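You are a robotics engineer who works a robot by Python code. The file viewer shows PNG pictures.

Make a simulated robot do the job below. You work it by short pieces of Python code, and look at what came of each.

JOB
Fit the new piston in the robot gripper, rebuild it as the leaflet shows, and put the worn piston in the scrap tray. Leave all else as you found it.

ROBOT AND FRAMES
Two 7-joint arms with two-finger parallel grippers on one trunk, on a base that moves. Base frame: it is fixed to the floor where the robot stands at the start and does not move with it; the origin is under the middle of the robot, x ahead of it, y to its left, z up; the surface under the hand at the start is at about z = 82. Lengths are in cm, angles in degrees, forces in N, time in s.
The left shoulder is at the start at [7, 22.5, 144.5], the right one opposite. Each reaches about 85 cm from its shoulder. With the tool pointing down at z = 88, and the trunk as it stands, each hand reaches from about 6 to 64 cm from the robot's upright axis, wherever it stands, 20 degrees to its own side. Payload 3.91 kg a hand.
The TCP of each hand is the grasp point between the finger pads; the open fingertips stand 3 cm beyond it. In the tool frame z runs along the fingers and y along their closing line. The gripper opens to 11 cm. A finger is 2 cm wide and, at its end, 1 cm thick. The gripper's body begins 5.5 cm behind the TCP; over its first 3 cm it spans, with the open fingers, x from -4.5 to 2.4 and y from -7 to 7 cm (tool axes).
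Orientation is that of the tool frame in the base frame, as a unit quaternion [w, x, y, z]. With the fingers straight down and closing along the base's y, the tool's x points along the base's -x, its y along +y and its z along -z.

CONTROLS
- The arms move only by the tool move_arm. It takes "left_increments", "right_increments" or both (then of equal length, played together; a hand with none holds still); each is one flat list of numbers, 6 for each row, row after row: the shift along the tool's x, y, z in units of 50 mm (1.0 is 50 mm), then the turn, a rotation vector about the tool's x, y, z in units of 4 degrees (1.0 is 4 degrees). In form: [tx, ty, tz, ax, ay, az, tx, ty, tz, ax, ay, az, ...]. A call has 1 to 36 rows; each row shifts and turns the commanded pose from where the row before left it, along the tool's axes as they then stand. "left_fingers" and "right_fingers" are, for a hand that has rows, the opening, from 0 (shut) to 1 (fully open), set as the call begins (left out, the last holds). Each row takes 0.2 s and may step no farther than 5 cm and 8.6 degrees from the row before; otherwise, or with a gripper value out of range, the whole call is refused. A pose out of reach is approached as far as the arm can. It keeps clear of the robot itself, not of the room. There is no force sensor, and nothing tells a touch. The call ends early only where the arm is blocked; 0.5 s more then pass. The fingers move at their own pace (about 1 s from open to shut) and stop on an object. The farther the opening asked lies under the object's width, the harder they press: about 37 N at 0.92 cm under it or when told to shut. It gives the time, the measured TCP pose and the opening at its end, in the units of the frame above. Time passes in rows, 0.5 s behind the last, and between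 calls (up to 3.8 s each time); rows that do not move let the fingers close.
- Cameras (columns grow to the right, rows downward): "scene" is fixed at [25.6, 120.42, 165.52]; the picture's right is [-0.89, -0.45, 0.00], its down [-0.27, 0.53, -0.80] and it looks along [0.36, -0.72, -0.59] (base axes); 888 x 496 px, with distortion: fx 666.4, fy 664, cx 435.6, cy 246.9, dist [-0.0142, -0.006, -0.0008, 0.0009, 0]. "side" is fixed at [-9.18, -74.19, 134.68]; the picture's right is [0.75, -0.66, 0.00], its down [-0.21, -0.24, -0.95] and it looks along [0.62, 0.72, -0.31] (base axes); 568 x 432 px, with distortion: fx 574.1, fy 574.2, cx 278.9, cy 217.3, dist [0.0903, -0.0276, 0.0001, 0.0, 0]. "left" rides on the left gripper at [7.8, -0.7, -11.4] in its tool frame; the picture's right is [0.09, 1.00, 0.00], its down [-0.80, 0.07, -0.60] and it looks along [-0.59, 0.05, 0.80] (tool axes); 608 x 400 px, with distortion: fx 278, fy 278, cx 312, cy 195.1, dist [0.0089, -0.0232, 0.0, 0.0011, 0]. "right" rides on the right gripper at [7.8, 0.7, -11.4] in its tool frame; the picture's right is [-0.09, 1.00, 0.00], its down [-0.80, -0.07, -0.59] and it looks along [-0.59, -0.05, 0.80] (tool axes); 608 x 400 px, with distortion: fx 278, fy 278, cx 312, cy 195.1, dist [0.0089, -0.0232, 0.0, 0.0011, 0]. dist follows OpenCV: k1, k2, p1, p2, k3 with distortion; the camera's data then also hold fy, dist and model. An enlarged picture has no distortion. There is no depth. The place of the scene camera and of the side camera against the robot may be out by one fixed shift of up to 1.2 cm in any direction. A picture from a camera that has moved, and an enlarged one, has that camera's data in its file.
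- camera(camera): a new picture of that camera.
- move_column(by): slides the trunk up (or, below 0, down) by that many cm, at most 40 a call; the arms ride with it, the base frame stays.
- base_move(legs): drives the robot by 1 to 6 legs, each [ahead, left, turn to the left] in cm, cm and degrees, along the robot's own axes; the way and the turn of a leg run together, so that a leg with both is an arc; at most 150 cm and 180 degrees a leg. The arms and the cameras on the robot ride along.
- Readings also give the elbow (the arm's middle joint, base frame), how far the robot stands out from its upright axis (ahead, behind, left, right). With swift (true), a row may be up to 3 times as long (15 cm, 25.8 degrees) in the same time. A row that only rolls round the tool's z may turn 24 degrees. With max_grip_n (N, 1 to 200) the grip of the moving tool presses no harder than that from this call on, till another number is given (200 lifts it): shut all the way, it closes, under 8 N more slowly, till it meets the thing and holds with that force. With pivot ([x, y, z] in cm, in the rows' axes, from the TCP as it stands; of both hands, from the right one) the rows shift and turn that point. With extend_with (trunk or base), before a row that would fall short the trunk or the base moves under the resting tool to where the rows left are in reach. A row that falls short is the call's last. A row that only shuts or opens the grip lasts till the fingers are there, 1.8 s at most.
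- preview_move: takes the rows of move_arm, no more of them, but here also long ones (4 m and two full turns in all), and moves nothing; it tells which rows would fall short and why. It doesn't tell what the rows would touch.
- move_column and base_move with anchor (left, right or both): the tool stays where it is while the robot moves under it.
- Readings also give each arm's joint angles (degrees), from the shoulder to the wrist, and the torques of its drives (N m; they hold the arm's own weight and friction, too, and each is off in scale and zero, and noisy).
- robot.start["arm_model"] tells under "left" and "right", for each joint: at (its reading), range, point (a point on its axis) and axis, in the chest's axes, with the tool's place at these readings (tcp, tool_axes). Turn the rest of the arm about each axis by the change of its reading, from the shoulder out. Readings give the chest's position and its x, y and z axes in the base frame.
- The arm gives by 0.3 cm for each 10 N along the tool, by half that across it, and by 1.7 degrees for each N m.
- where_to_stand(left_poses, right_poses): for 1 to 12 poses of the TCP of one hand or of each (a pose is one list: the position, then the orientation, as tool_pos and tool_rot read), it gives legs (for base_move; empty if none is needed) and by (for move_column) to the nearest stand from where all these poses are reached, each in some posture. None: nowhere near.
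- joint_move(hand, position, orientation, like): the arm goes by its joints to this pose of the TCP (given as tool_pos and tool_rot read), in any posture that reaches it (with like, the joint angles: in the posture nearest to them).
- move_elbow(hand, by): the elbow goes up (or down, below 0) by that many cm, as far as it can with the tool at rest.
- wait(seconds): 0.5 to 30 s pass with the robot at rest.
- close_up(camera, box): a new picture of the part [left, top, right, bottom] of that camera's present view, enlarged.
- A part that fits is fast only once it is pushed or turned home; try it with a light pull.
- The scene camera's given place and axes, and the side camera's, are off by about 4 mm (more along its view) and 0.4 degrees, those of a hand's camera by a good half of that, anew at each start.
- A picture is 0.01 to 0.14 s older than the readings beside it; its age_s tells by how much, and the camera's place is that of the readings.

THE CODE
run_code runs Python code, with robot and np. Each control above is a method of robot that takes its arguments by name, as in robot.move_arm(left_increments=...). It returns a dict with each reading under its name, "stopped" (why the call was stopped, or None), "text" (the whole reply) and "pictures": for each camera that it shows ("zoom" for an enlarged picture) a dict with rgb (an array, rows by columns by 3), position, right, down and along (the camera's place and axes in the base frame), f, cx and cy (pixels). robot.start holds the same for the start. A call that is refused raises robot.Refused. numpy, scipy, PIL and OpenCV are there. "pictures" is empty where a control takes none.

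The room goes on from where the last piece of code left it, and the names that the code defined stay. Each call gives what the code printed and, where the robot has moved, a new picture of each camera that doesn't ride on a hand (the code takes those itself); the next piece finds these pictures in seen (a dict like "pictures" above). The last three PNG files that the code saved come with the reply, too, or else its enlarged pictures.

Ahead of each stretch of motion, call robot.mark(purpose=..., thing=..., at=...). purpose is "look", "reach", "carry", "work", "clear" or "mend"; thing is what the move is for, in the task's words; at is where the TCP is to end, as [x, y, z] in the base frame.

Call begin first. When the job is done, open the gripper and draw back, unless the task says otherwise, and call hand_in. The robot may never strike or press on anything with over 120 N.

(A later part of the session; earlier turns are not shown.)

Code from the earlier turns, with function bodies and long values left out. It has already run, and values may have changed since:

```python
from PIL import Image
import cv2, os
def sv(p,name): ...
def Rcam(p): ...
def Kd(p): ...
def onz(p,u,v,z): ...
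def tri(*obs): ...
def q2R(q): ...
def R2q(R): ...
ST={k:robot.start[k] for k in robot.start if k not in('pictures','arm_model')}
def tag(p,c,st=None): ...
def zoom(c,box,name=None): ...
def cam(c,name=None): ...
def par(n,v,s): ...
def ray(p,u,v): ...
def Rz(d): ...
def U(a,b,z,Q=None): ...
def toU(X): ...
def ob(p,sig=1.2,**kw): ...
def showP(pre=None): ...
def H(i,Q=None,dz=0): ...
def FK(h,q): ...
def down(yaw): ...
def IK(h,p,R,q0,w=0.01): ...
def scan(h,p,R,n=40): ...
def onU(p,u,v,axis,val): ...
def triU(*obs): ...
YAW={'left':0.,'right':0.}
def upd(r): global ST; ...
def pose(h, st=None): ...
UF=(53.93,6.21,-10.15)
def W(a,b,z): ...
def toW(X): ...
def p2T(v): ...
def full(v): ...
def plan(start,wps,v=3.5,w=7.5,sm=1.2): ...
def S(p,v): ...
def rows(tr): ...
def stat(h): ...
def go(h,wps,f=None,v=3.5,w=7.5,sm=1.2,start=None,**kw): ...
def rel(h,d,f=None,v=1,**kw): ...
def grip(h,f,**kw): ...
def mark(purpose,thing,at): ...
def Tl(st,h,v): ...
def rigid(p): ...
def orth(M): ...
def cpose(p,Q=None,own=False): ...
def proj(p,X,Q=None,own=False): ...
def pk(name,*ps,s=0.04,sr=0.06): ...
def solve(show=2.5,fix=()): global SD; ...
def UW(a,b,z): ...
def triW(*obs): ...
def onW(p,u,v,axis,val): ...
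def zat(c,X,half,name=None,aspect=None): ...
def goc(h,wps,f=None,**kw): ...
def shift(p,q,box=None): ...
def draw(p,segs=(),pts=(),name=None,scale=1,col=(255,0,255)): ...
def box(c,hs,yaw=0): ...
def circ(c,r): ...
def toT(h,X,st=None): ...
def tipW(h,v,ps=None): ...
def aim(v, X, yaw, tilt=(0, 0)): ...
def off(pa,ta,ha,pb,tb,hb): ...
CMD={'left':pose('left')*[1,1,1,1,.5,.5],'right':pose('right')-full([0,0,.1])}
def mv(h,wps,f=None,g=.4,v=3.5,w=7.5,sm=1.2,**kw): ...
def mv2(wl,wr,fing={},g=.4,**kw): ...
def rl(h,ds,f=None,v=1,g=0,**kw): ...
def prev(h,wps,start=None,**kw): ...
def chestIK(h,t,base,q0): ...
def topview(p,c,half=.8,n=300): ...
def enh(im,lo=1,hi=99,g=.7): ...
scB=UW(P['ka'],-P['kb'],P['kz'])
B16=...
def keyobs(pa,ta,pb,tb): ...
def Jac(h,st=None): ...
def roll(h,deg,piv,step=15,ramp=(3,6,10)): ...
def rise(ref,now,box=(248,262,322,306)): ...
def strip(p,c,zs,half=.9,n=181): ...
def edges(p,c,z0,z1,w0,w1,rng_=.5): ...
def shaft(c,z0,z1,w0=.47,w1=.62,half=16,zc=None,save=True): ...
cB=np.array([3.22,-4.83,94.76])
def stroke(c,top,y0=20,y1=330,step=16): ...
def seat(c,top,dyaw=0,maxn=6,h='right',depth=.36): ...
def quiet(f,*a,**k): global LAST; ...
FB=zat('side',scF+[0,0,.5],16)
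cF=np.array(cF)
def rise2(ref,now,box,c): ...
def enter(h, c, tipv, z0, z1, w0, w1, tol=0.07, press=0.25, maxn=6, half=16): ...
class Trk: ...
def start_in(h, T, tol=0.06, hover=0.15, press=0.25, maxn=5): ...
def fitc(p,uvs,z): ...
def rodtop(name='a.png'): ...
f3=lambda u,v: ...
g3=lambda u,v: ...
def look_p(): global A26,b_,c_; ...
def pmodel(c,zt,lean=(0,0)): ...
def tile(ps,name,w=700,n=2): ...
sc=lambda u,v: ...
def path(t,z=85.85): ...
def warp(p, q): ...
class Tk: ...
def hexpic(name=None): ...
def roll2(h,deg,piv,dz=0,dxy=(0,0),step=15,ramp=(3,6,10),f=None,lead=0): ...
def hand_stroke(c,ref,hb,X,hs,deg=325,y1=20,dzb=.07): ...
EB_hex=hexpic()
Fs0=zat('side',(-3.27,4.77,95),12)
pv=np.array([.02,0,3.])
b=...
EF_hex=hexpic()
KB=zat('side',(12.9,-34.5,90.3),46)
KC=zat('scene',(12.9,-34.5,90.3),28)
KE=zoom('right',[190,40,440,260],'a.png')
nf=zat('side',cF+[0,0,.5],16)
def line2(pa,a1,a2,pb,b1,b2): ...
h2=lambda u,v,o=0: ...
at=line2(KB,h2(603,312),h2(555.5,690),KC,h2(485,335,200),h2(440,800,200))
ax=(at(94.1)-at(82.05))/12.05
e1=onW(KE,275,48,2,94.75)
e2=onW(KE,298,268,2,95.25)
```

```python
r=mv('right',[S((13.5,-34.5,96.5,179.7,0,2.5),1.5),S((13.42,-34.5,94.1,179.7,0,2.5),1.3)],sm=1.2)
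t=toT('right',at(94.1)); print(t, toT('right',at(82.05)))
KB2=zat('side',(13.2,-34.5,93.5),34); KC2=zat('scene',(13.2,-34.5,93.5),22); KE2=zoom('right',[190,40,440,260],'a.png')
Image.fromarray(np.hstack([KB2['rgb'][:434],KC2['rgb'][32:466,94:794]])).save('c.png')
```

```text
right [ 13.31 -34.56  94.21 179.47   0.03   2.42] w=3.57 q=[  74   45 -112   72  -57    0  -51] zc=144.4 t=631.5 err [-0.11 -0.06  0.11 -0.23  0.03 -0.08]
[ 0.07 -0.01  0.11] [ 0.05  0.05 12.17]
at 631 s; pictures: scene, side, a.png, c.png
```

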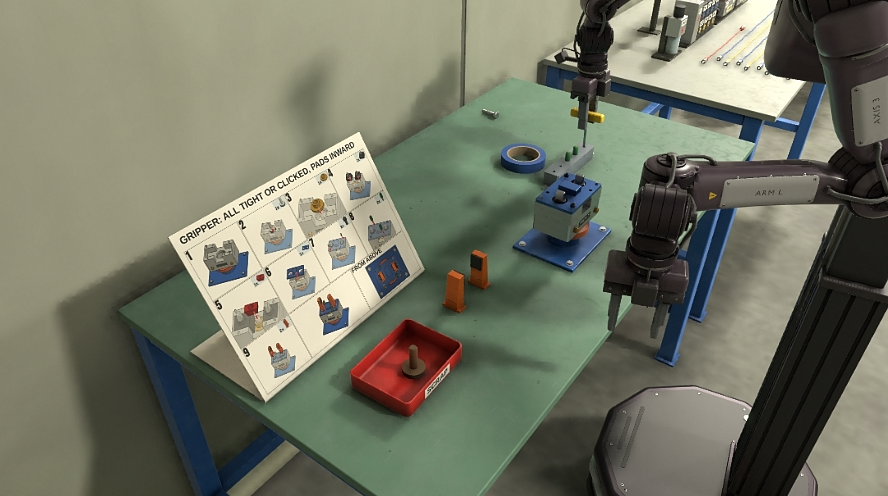

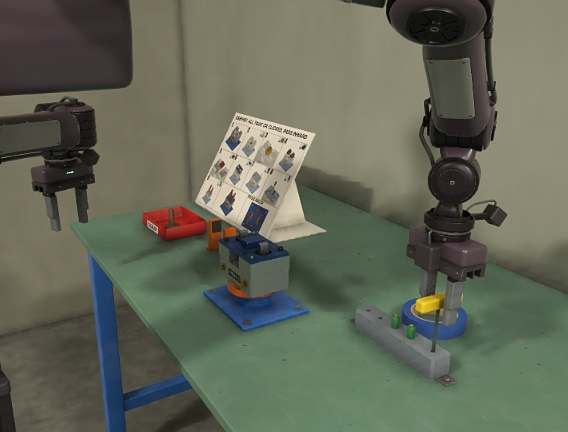

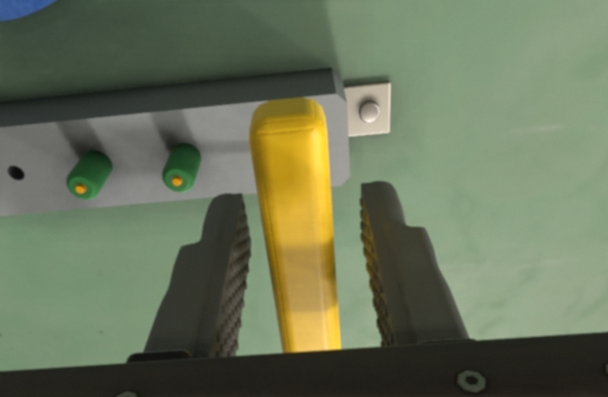

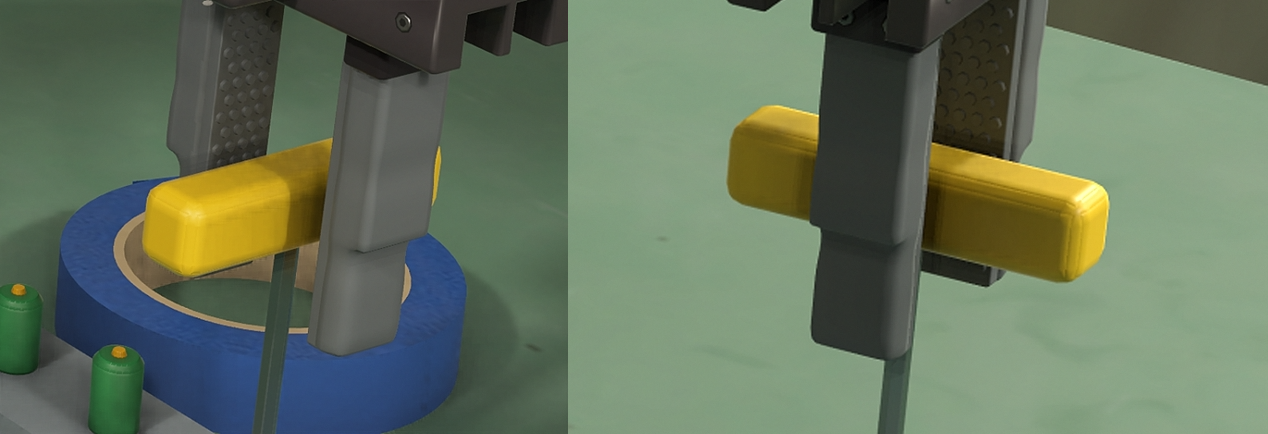

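```python
def rect(p,c,half=.65,n=400):
    s=np.linspace(-half,half,n); A,Bb=np.meshgrid(s,-s)  # x=a to the right, y=b up
    P=np.stack([c[0]+A,c[1]+Bb,np.full_like(A,c[2])],-1).reshape(-1,3)
    Pw=(Rz(UF[2])@P.T).T+[UF[0],UF[1],0]; d=Pw-np.array(p['position']); z=d@np.array(p['along'])
    mx=(d@np.array(p['right']))/z*p['f']+p['cx']; my=(d@np.array(p['down']))/z*p['f']+p['cy']
    im=cv2.remap(p['rgb'],mx.reshape(n,n).astype(np.float32),my.reshape(n,n).astype(np.float32),cv2.INTER_CUBIC)
    g=im.astype(float); lo,hi=np.percentile(g[100:300,100:300],[1,99]); return (np.clip((g-lo)/(hi-lo+1e-6),0,1)**.7*255).astype(np.uint8)
cb_=onW(EB_hex,904-608,634-397,2,94.81); cf_=onW(EF_hex,297.5,247,2,94.81)
sB_=zat('scene',cB,6); sF_=zat('scene',cF,6)
ims=[rect(EB_hex,cb_),rect(sB_,(3.22,-4.83,94.81)),rect(EF_hex,cf_),rect(sF_,(-3.27,4.75,94.81))]
Image.fromarray(np.vstack([np.hstack(ims[:2]),np.hstack(ims[2:])])).save('a.png')
```

```text
at 631 s; pictures: a.png
```

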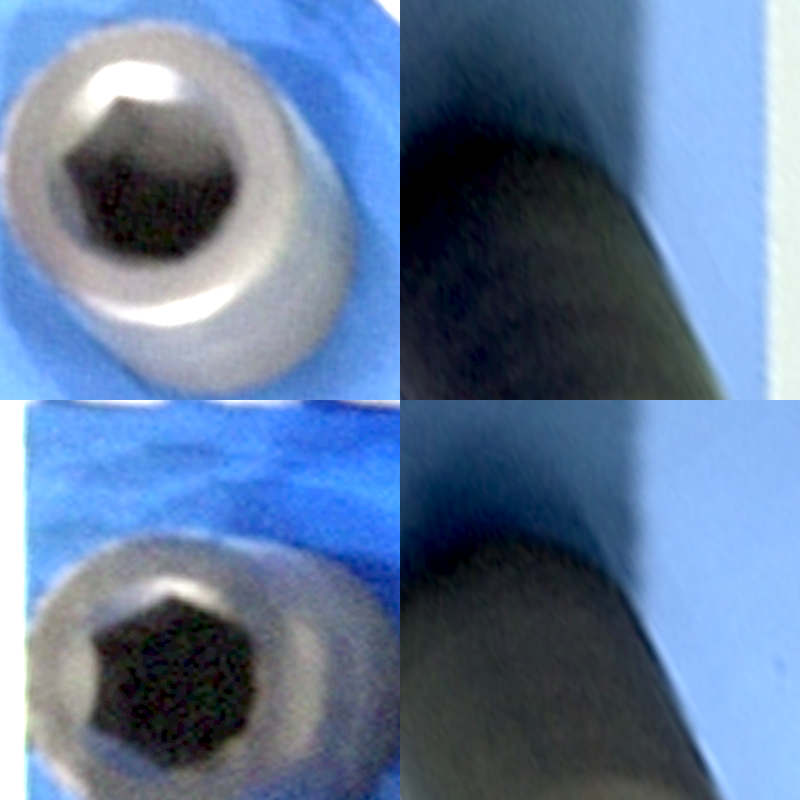

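```python
grip('right',0); KE3=zoom('right',[190,40,440,260]); assert 1.55<ST['right_grip_width']<1.9
kT=np.array([.05,0,12.17])
mark('carry','hex key',(3.22,-4.83,107.6))
q=CMD['right']
wps=[S(q+full([.1,0,2.2,0,0,-.5]),1.2),S((13.4,-34.5,99,180,0,1.2),1.8),(13,-33.5,104,190,0,0),(5,-10,109.2,295,0,0),aim(kT,(3.22,-4.83,96.6),318),S(aim(kT,(3.22,-4.83,95.6),318),.7)]
print(prev('right',wps,v=2.8,w=7.5,sm=1.7))
r=mv('right',wps,v=2.8,w=7.5,sm=1.7)
KE4=zoom('right',[190,40,440,260])
B62=zat('side',(3.22,-4.83,95.4),12); C62=zat('scene',(3.22,-4.83,95.4),10)
Image.fromarray(np.hstack([B62['rgb'][:434],C62['rgb'][32:466,94:794]])).save('c.png'); tile([KE3,KE4],'a.png',w=608)
```

```text
right [ 13.32 -34.54  94.2  179.47   0.03   2.42] w=1.74 q=[  74   45 -112   72  -57    0  -51] zc=144.4 t=632.4
every row is in reach
right [  3.22  -4.9  107.99 317.84  -0.05   0.25] w=1.74 q=[  95   12 -116   94  -65    4 -136] zc=144.45 t=638.5 err [-0.03 -0.04  0.22 -0.16 -0.05  0.25]
at 639 s; pictures: scene, side, c.png, a.png
```

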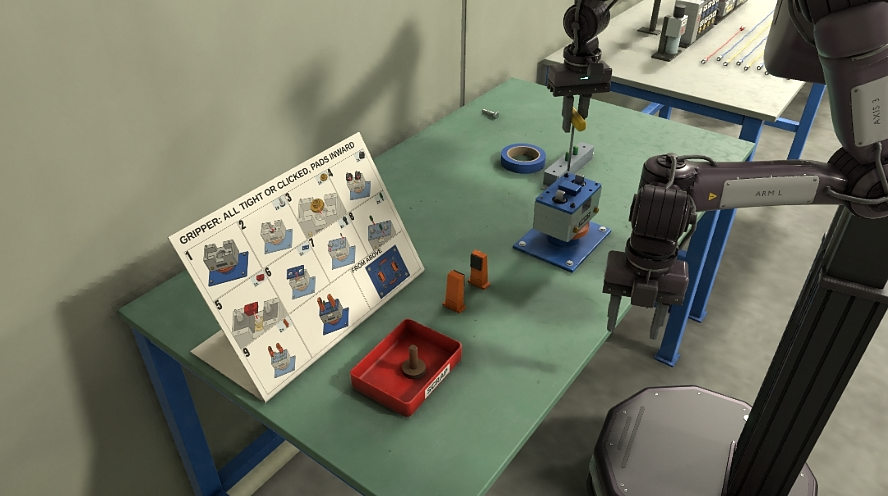

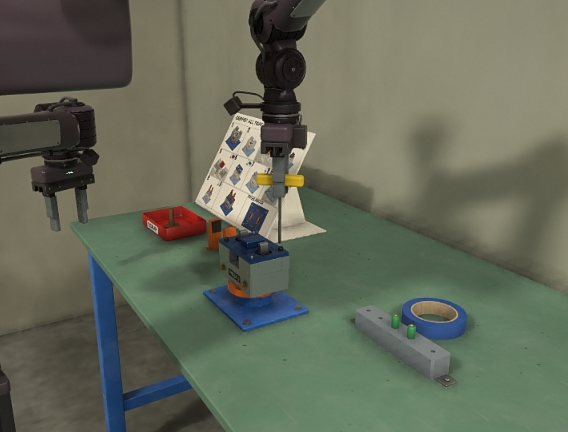

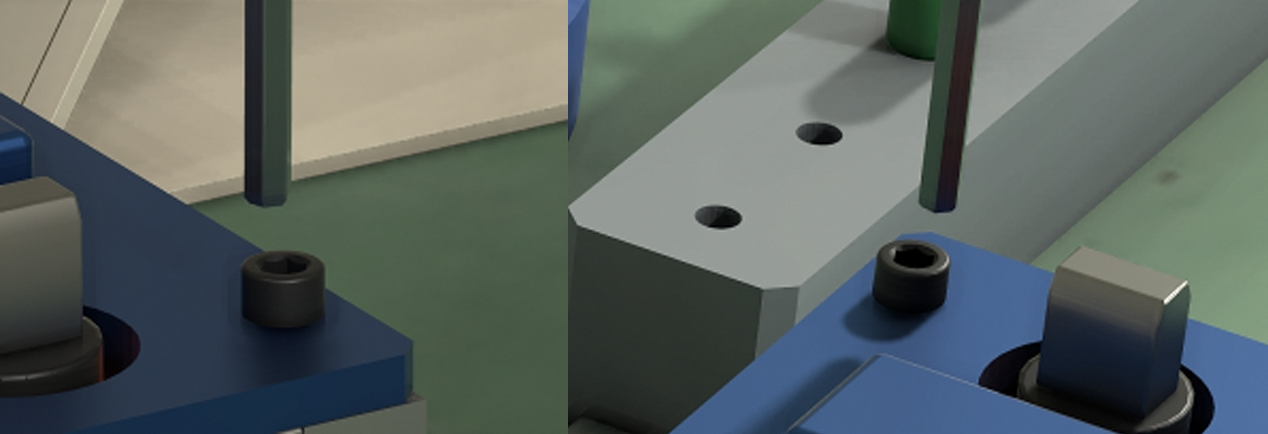

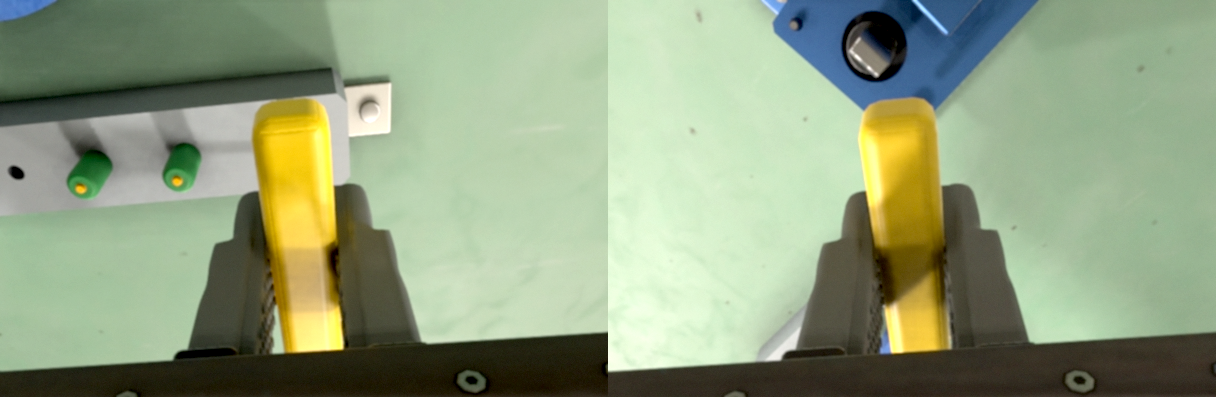

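```python
d=off(B62,(267.5,199),(283,264.5),C62,sc(937.5,202),sc(913.5,256.5))
X,_=tri((B62,267.5,199),(C62,*sc(937.5,202))); kT=toT('right',toW(X)); print(kT)
mark('work','first cover screw',(3.22,-4.83,106.7))
ok=seat(np.array([3.22,-4.83,94.81]),94.81); print(ok, ST['right_joint torques'])
B63=zat('side',(3.22,-4.83,95.4),12); C63=zat('scene',(3.22,-4.83,95.4),10)
Image.fromarray(np.hstack([B63['rgb'][:434],C63['rgb'][32:466,94:794]])).save('c.png')
```

```text
tip [ 2.98 -4.88 95.69] [0.01 0.01] hole [ 3.21 -4.83 94.8 ] [0. 0.] d [ 0.23  0.05 -0.89]
[ 0.16 -0.1  12.3 ]
  shaft off [-0.23  0.01] widths 0.47 0.46
right [  3.42  -4.9  106.79 317.84   0.25   0.05] w=1.74 q=[  94   12 -117   93  -64    3 -137] zc=144.45 t=640.2 err [ 0.01 -0.02 -0.07 -0.1   0.27 -0.05]
  shaft off [0.02 0.02] widths 0.51 0.46
  depth 0.32
right [  3.33  -4.88 106.69 317.79   0.14   0.08] w=1.74 q=[  94   12 -117   93  -64    3 -137] zc=144.46 t=640.8 err [-0.08  0.    0.1  -0.15  0.16 -0.02]
  shaft off [0.01 0.02] widths 0.50 0.46
  pressed depth 0.42
True [10.86, -0.06, 4.65, 0.34, -0.27, 0.13, -0.18]
at 641 s; pictures: scene, side, a.png, c.png
```

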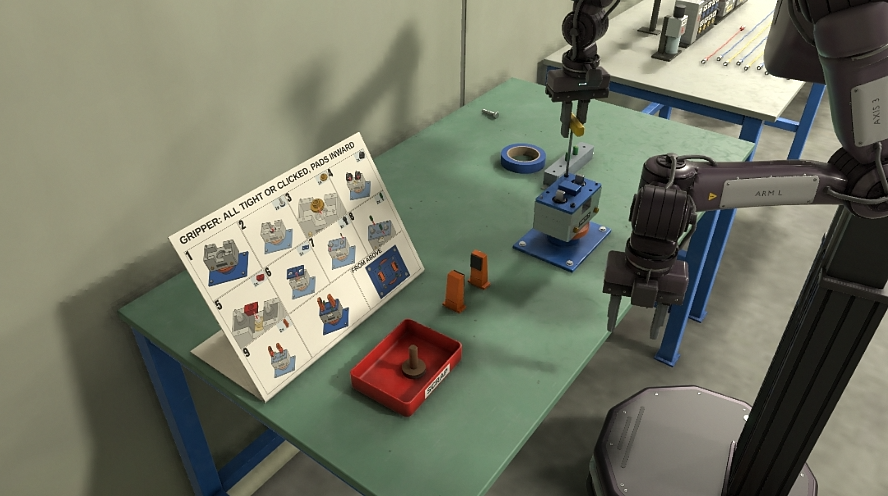

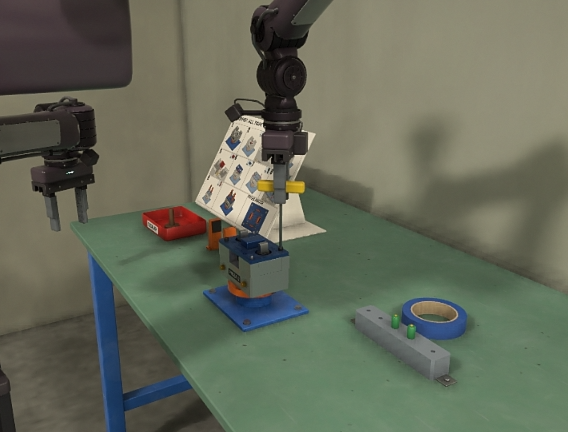

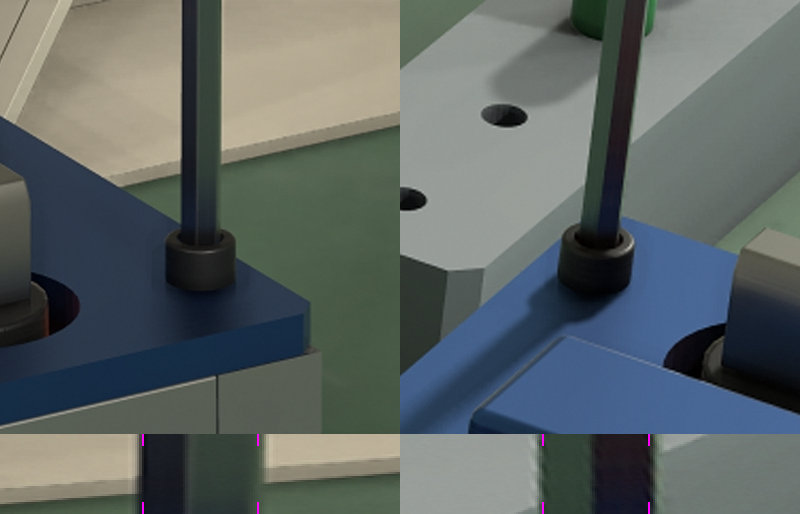

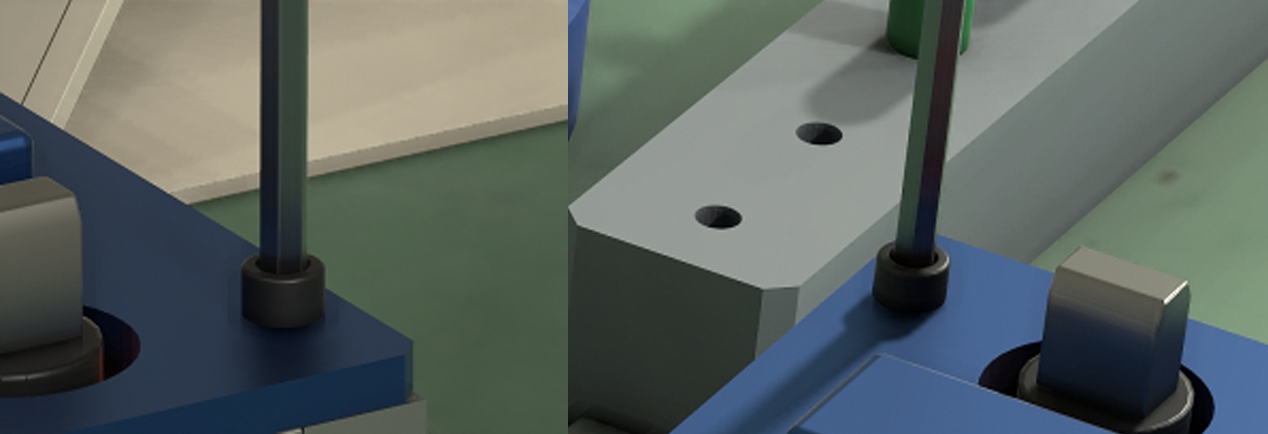

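```python
def tstate(which):
    if which=='B': n=zat('side',scB+[0,0,.5],16); rs=rise(B16,n,(246,262,322,300))
    else: n=zat('side',cF+[0,0,.5],16); rs=rise(warp(FB,n),n,(250,262,322,298))
    e=pose('right')-CMD['right']; print('yaw',CMD['right'][3].round(1),'err',e,'tau7',ST['right_joint torques'][6],'w',ST['right_grip_width'],'rise',rs); return n
n=tstate('B')
quiet(roll2,'right',-135,kT,dz=-.12,step=15,ramp=(4,8)); n=tstate('B')
KE5=zoom('right',[190,40,440,260]); tile([KE4,KE5],'a.png',w=608); Image.fromarray(np.hstack([B16['rgb'],n['rgb']])).save('b.png')
```

```text
yaw 317.9 err [-0.08  0.    0.1  -0.15  0.16 -0.02] tau7 -0.18 w 1.74 rise (np.float64(0.046), np.float64(-0.1), 0.98)
yaw 182.9 err [ 0.    0.07  0.26 -0.24  0.35  0.05] tau7 -0.1 w 1.74 rise (np.float64(0.01), np.float64(0.1), 0.98)
at 644 s; pictures: scene, side, a.png, b.png
```

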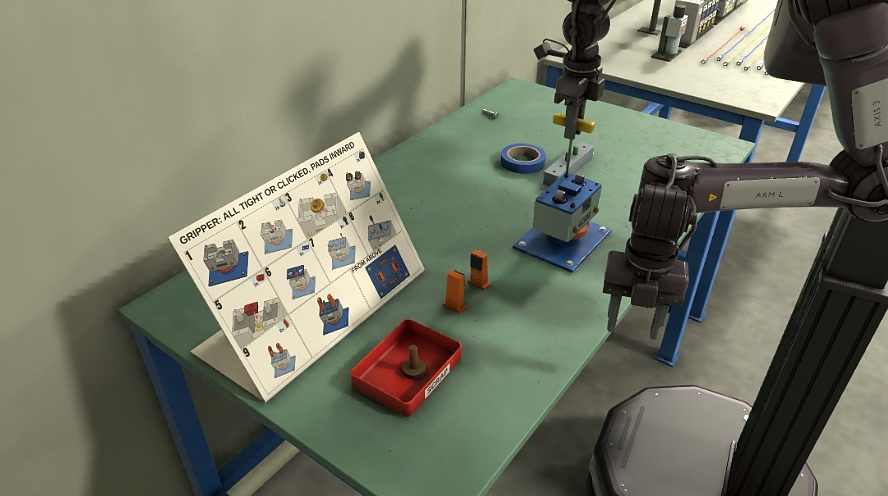

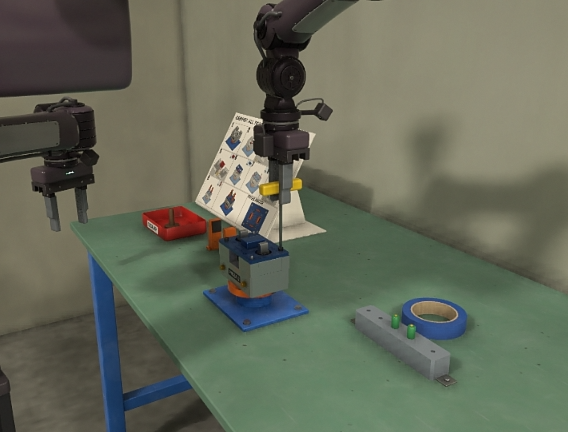

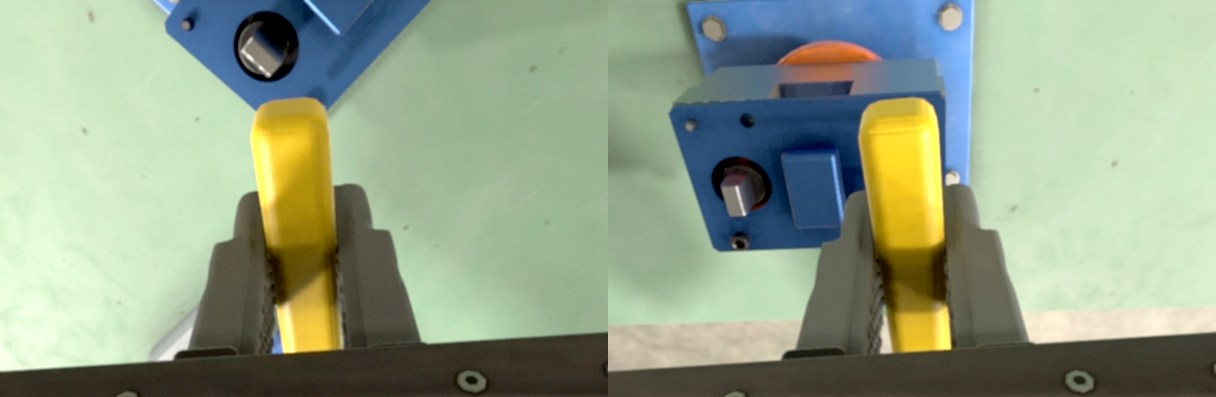

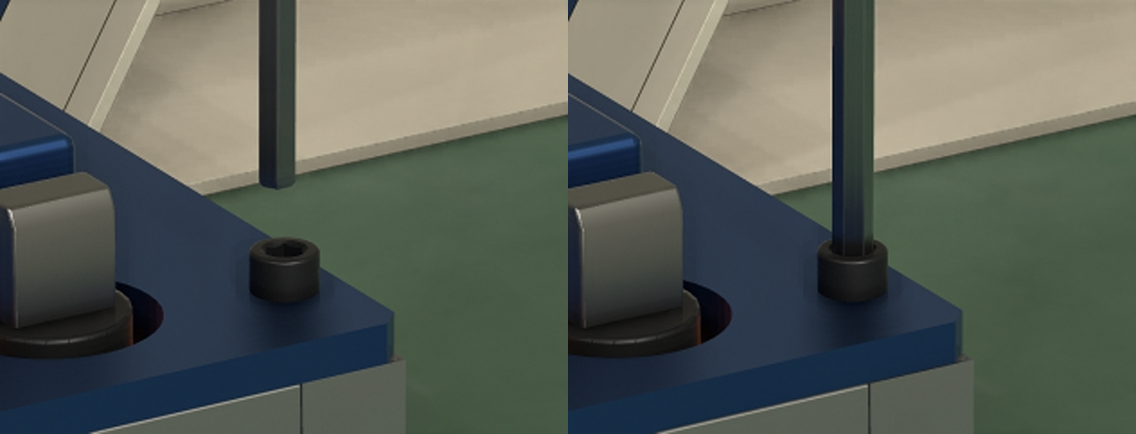

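```python
def turn(deg,which,step=4):
    k=int(np.ceil(abs(deg)/step)); h='right'; tip=tipW(h,kT,CMD[h]); tgt=aim(kT,tip,CMD[h][3]+deg,CMD[h][4:]); YAW[h]=tgt[3]+UF[2]
    r=upd(robot.move_arm(right_increments=[float(v) for i in range(k) for v in (0,0,0,0,0,-deg/k/4)],pivot=[float(x) for x in kT])); CMD[h]=tgt
    if r['stopped']: print('STOPPED',r['text']); CMD[h]=pose(h)
    return tstate(which),r
for dg in (-24,-12,-12,-12,-12):
    n,r=turn(dg,'B')
    if r['stopped'] or abs(ST['right_joint torques'][6]+.13)>.25 or ST['right_grip_width']>1.8: break
KE5=zoom('right',[190,40,440,260]); tile([KE4,KE5],'a.png',w=608); Image.fromarray(np.hstack([B16['rgb'],n['rgb']])).save('b.png')
```

```text
yaw 158.9 err [ 0.03  0.03  0.17  0.    0.25 -0.12] tau7 -0.16 w 1.74 rise (np.float64(0.003), np.float64(0.0), 0.99)
yaw 146.9 err [-0.09  0.07  0.21 -0.22  0.38 -0.64] tau7 -0.11 w 1.74 rise (np.float64(0.0), np.float64(0.0), 0.99)
yaw 134.9 err [ 0.09  0.15  0.23 -0.07  0.27 -0.06] tau7 -0.01 w 1.74 rise (np.float64(-0.001), np.float64(0.1), 0.99)
yaw 122.9 err [ 0.06  0.11  0.23  0.06  0.33 -0.24] tau7 0.02 w 1.74 rise (np.float64(-0.002), np.float64(0.1), 0.99)
yaw 110.9 err [-0.    0.05  0.25  0.25  0.29  0.14] tau7 0.11 w 1.74 rise (np.float64(-0.002), np.float64(0.1), 0.99)
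at 649 s; pictures: scene, side, a.png, b.png
```

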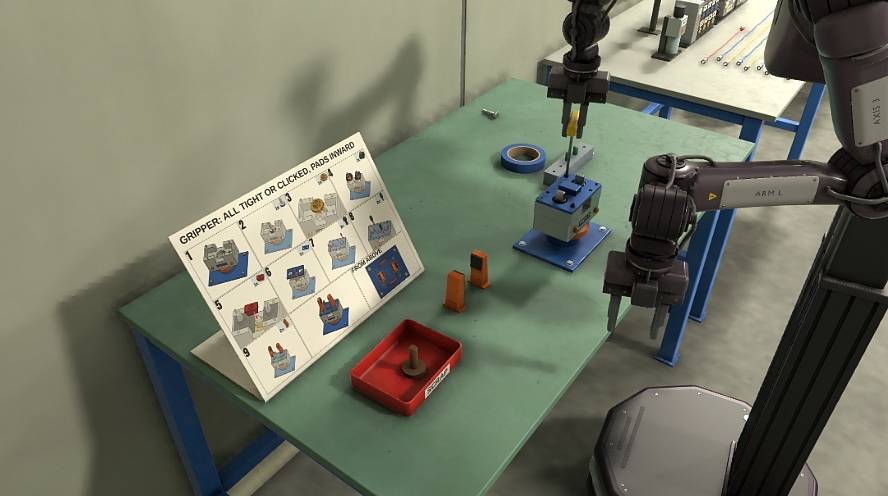

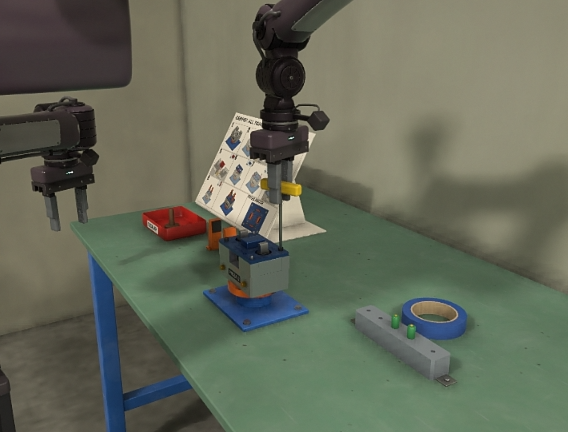

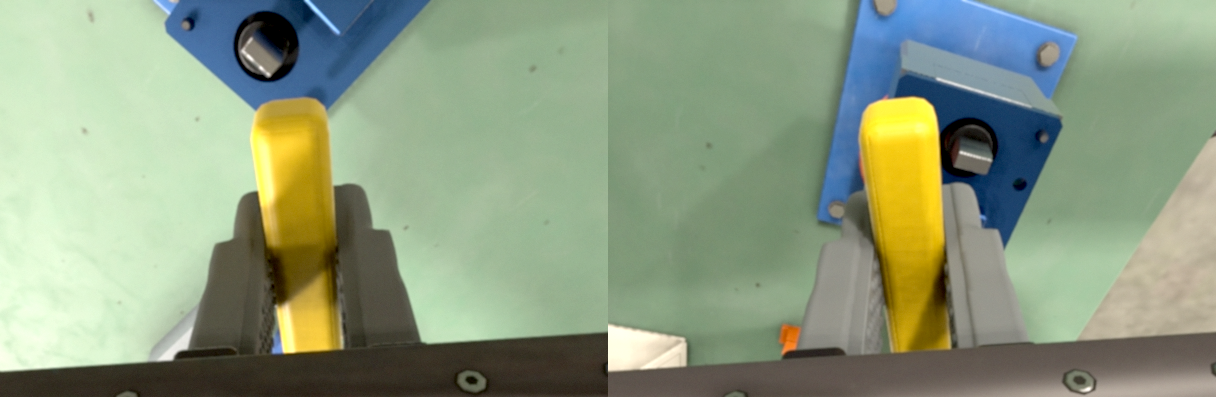

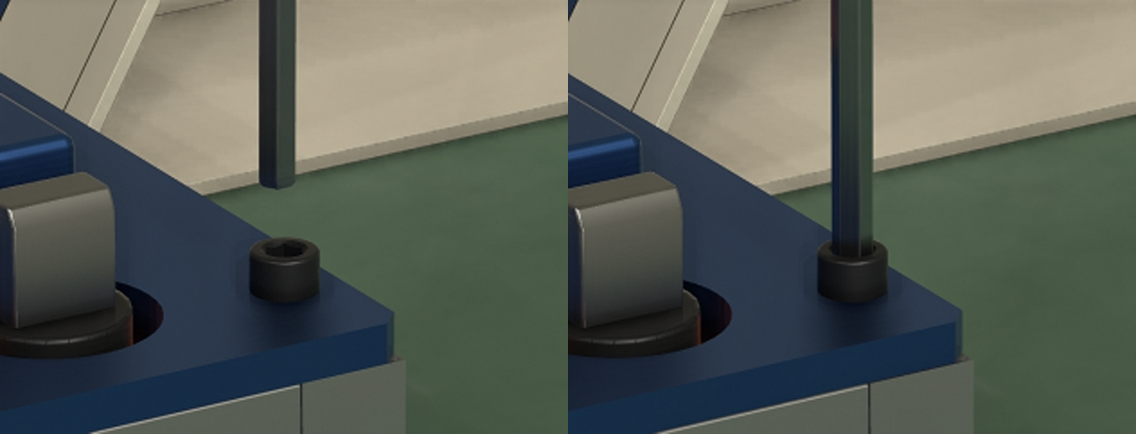

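```python
last=ST['right_joint torques'][6]
for dg in (-14,-14,-14,-12):
    n,r=turn(dg,'B'); tq=ST['right_joint torques'][6]
    if r['stopped'] or tq+.13>.55 or ST['right_grip_width']>1.82 or tq<last-.1: break
    last=tq
KE5=zoom('right',[190,40,440,260]); tile([KE4,KE5],'a.png',w=608); Image.fromarray(np.hstack([B16['rgb'],n['rgb']])).save('b.png')
```

```text
yaw 96.9 err [ 0.05 -0.04  0.2   0.78 -0.23 -0.06] tau7 0.28 w 1.74 rise (np.float64(-0.002), np.float64(0.0), 0.99)
yaw 82.9 err [ 0.11 -0.06  0.15  0.79  0.18  0.07] tau7 0.46 w 1.74 rise (np.float64(-0.003), np.float64(0.1), 0.99)
at 652 s; pictures: scene, side, a.png, b.png
```

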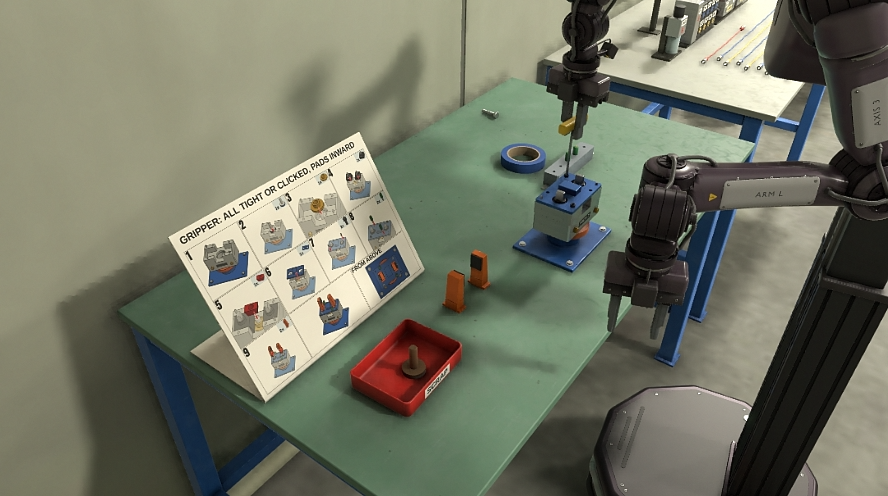

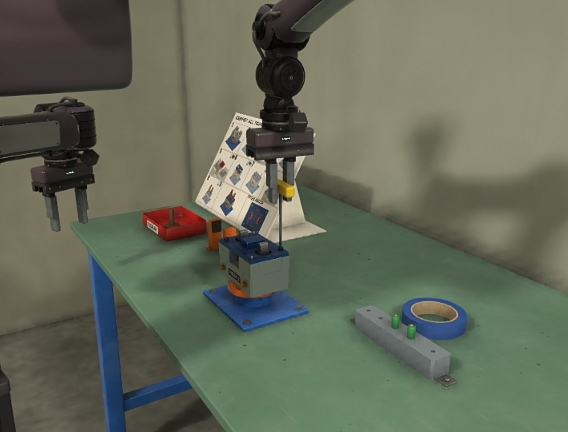

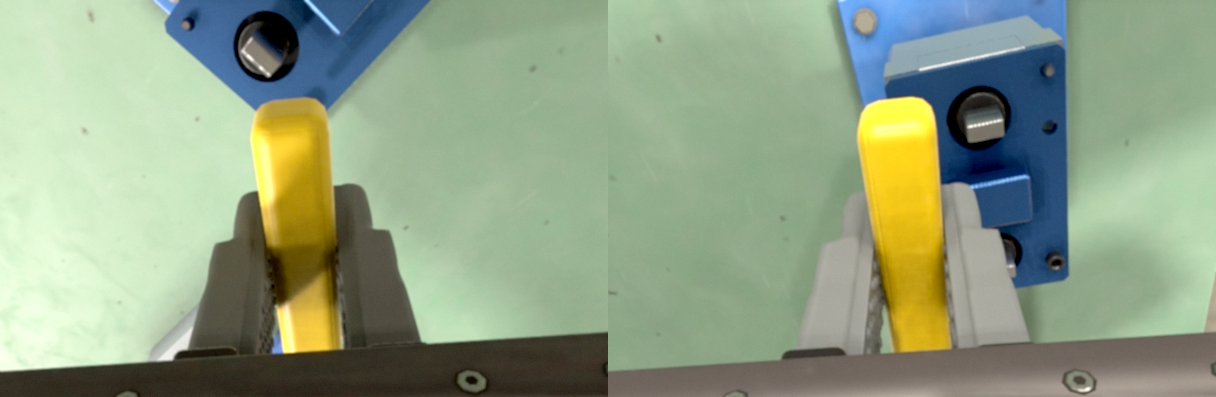

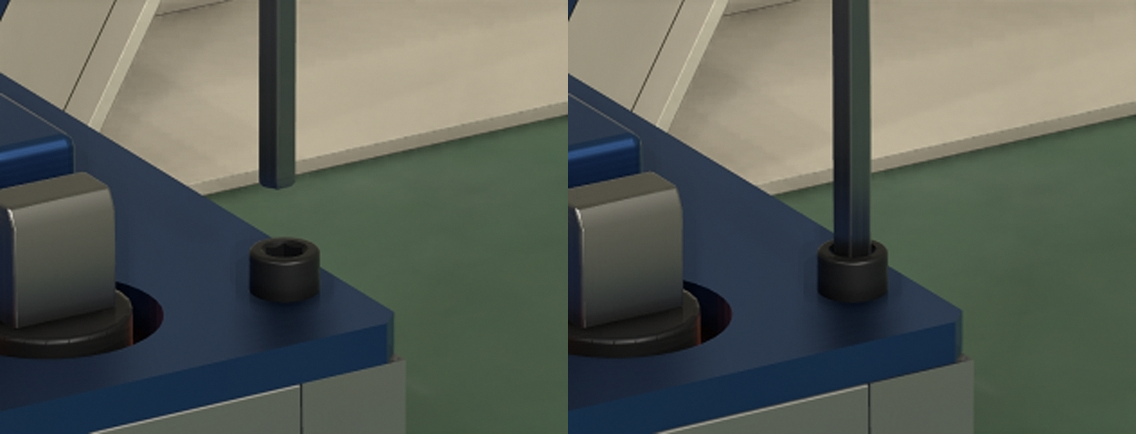

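```python
L=[(k,v) for k,v in list(globals().items()) if isinstance(v,dict) and 'rgb' in v and 'st' in v and abs(v['f']-B16['f'])<60 and abs(v['position'][1]+74)<3]
for k,v in sorted(L,key=lambda x:x[1]['st']['t']):
    st=v['st']
    try: rs=rise(B16,v,(246,262,322,300)) if abs(v['cx']-B16['cx'])<5 else rise(FB,v,(250,262,322,298))
    except Exception as e: rs=None
    print(k,st['t'],st['right_joint angles'][6],st['right_joint torques'][6],round(v['cx']),rs)
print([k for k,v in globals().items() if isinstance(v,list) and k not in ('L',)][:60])
```

```text
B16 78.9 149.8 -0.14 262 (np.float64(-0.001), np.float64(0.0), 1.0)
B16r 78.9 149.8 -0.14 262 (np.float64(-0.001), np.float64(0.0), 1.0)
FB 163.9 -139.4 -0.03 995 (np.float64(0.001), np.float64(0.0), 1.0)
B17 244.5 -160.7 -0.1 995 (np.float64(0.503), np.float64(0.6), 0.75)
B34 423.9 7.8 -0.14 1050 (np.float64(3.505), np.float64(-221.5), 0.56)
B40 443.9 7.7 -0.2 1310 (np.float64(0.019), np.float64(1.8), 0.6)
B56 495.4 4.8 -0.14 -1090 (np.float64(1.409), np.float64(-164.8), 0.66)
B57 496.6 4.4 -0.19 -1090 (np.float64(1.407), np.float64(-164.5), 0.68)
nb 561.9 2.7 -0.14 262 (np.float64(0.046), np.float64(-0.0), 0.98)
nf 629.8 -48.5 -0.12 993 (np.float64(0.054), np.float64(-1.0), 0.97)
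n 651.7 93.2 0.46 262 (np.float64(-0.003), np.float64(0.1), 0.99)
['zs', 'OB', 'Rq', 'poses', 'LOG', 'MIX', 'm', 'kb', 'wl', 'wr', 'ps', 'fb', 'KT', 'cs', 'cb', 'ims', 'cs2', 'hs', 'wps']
at 652 s; pictures: none, as the robot has not moved
```

```python
n,r=turn(-7,'B',step=3.5)
mark('carry','hex key',(-3.27,4.74,108))
q=CMD['right']; tip=tipW('right',kT,q)
r=mv('right',[S(aim(kT,tip+[0,0,.2],q[3]+5,q[4:]),.2),S(aim(kT,tip+[0,0,1.2],q[3]+5,q[4:]),.6)],w=4,sm=1,g=0)
n=zat('side',scB+[0,0,.5],16); print(rise(B16,n,(246,255,322,285)))
wps=[aim(kT,(3.0,-4.5,97.4),110),aim(kT,(-2.9,4.2,97.4),268),aim(kT,(-3.27,4.74,96.6),290),aim(kT,(-3.27,4.74,95.6),298)]
print(prev('right',wps,v=2.5,w=8,sm=1.5))
r=mv('right',wps,v=2.5,w=8,sm=1.5)
KE6=zoom('right',[190,40,440,260])
B64=zat('side',(-3.27,4.74,95.4),12); C64=zat('scene',(-3.27,4.74,95.4),10)
Image.fromarray(np.hstack([B64['rgb'][:434],C64['rgb'][32:466,94:794]])).save('c.png'); tile([KE4,KE6],'a.png',w=608)
Image.fromarray(np.hstack([B16['rgb'],n['rgb']])).save('b.png')
```

```text
yaw 75.9 err [ 0.13 -0.07  0.15  1.05  0.02  0.06] tau7 0.67 w 1.74 rise (np.float64(-0.003), np.float64(0.1), 0.99)
right [  3.14  -5.01 107.55  80.61  -0.     0.16] w=1.74 q=[  87   15 -106   92  -73   -3   97] zc=144.37 t=653.8 err [-0.   -0.33 -0.12 -0.32  0.02  0.06]
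(np.float64(-0.002), np.float64(0.1), 0.99)
every row is in reach
right [ -3.14   4.65 107.92 297.88  -0.1   -0.21] w=1.74 q=[ 103  -10 -123   89  -55   13  -98] zc=144.45 t=659.9 err [-0.03  0.    0.02 -0.12 -0.1  -0.21]
at 660 s; pictures: scene, side, c.png, a.png, b.png
```

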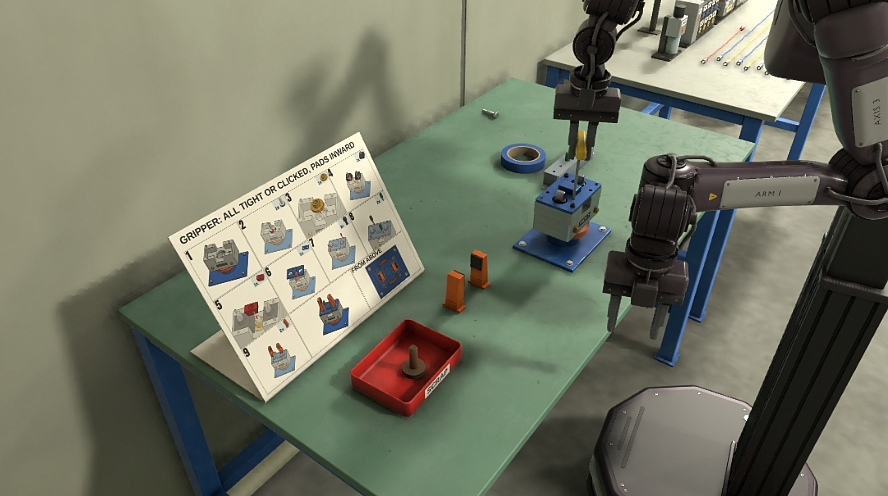

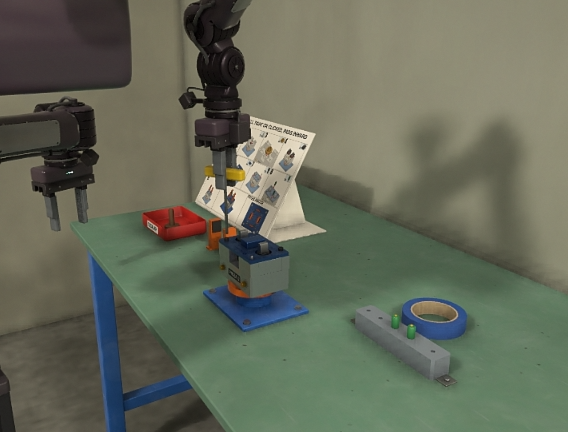

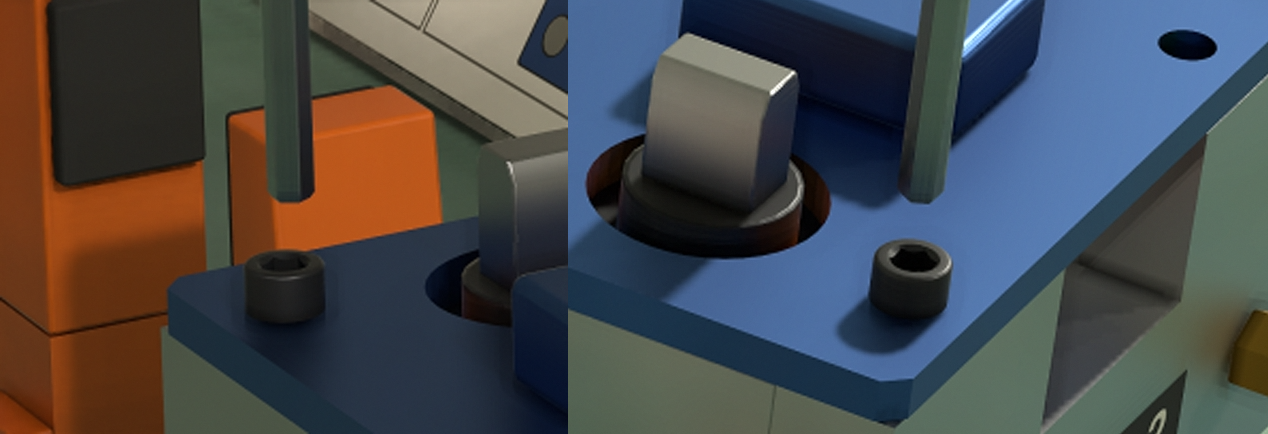

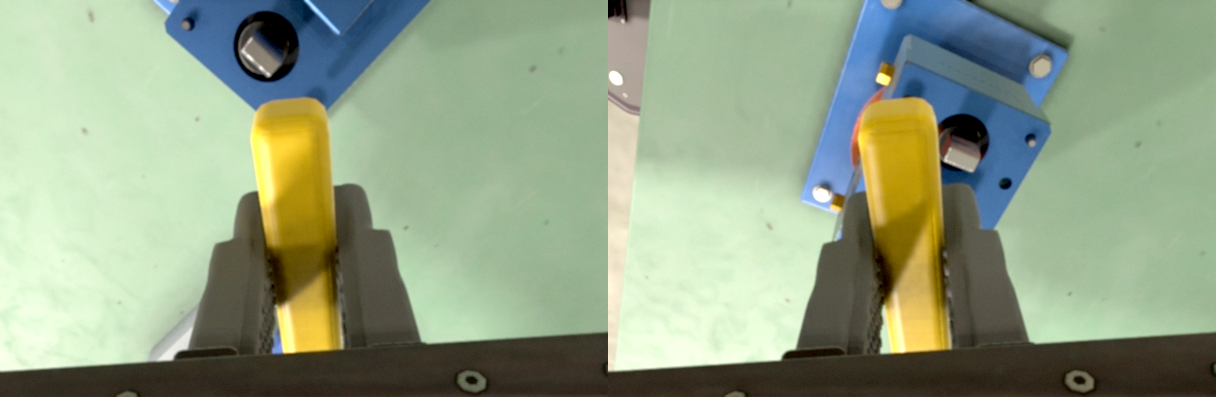

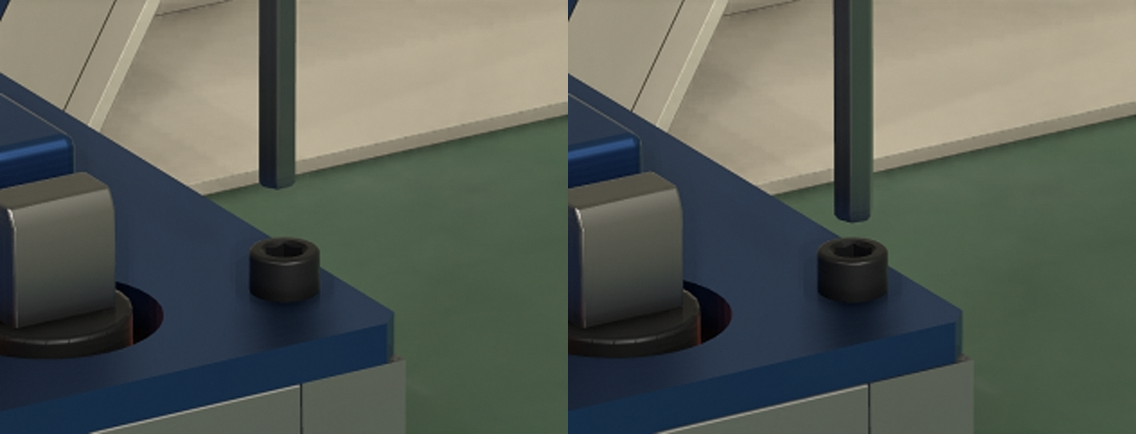

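```python
d=off(B64,(292,195),(285,263),C64,sc(921.5,192),sc(912.5,258))
X,_=tri((B64,292,195),(C64,*sc(921.5,192))); k2=toT('right',toW(X)); print(k2,kT); kT=(kT+k2)/2
hF=triW((B64,285,263),(C64,*sc(912.5,258)))[0]
mark('work','second cover screw',(-3.27,4.74,106.7))
ok=seat(np.array([hF[0],hF[1],94.81]),94.81); print(ok, ST['right_joint torques'])
```

```text
tip [-3.21  4.64 95.7 ] [0.01 0.01] hole [-3.27  4.76 94.8 ] [0.01 0.01] d [-0.06  0.12 -0.9 ]
[ 0.06 -0.1  12.22] [ 0.16 -0.1  12.3 ]
  shaft off [-0.19  0.53] widths 0.46 0.55
right [ -2.95   4.26 107.2  297.65  -0.15  -0.05] w=1.74 q=[ 102  -10 -124   89  -54   12  -98] zc=144.4 t=661.6 err [ 0.04 -0.02  0.38 -0.3  -0.11  0.03]
  shaft off [ 0.18 -0.57] widths 0.53 0.54
  depth -0.13
right [ -3.12   4.78 107.01 297.65  -0.72  -0.16] w=1.74 q=[ 102  -11 -124   88  -55   13  -98] zc=144.39 t=664.0 err [ 0.02 -0.    0.19 -0.3  -0.68 -0.08]
  shaft off [ 0.19 -0.28] widths 0.53 0.57
  depth 0.06
right [ -3.23   4.91 106.74 297.65  -0.61  -0.21] w=1.74 q=[ 102  -12 -124   88  -55   12  -98] zc=144.33 t=665.9 err [ 0.09 -0.13 -0.08 -0.3  -0.57 -0.13]
  shaft off [-0.03  0.08] widths 0.54 0.55
  depth 0.33
right [ -3.19   4.86 106.77 297.72  -0.41  -0.05] w=1.74 q=[ 102  -11 -124   88  -54   12  -98] zc=144.35 t=666.5 err [ 0.11 -0.11 -0.05 -0.23 -0.37  0.03]
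  shaft off [-0.02  0.07] widths 0.54 0.57
  depth 0.3
right [ -3.36   4.93 106.81 297.72  -0.15  -0.05] w=1.74 q=[ 102  -11 -124   88  -54   12  -98] zc=144.35 t=667.4 err [-0.09  0.02 -0.01 -0.23 -0.11  0.03]
  shaft off [-0.    0.04] widths 0.54 0.56
  depth 0.26
right [ -3.27   4.77 106.75 297.72  -0.1   -0.21] w=1.74 q=[ 101  -11 -124   88  -54   12  -98] zc=144.42 t=668.1 err [ 0.   -0.14  0.2  -0.23 -0.06 -0.12]
  shaft off [-0.01  0.04] widths 0.54 0.55
  pressed depth 0.32
True [10.31, 1.06, 4.87, -0.44, -0.11, 0.04, -0.13]
at 668 s; pictures: scene, side, a.png
```

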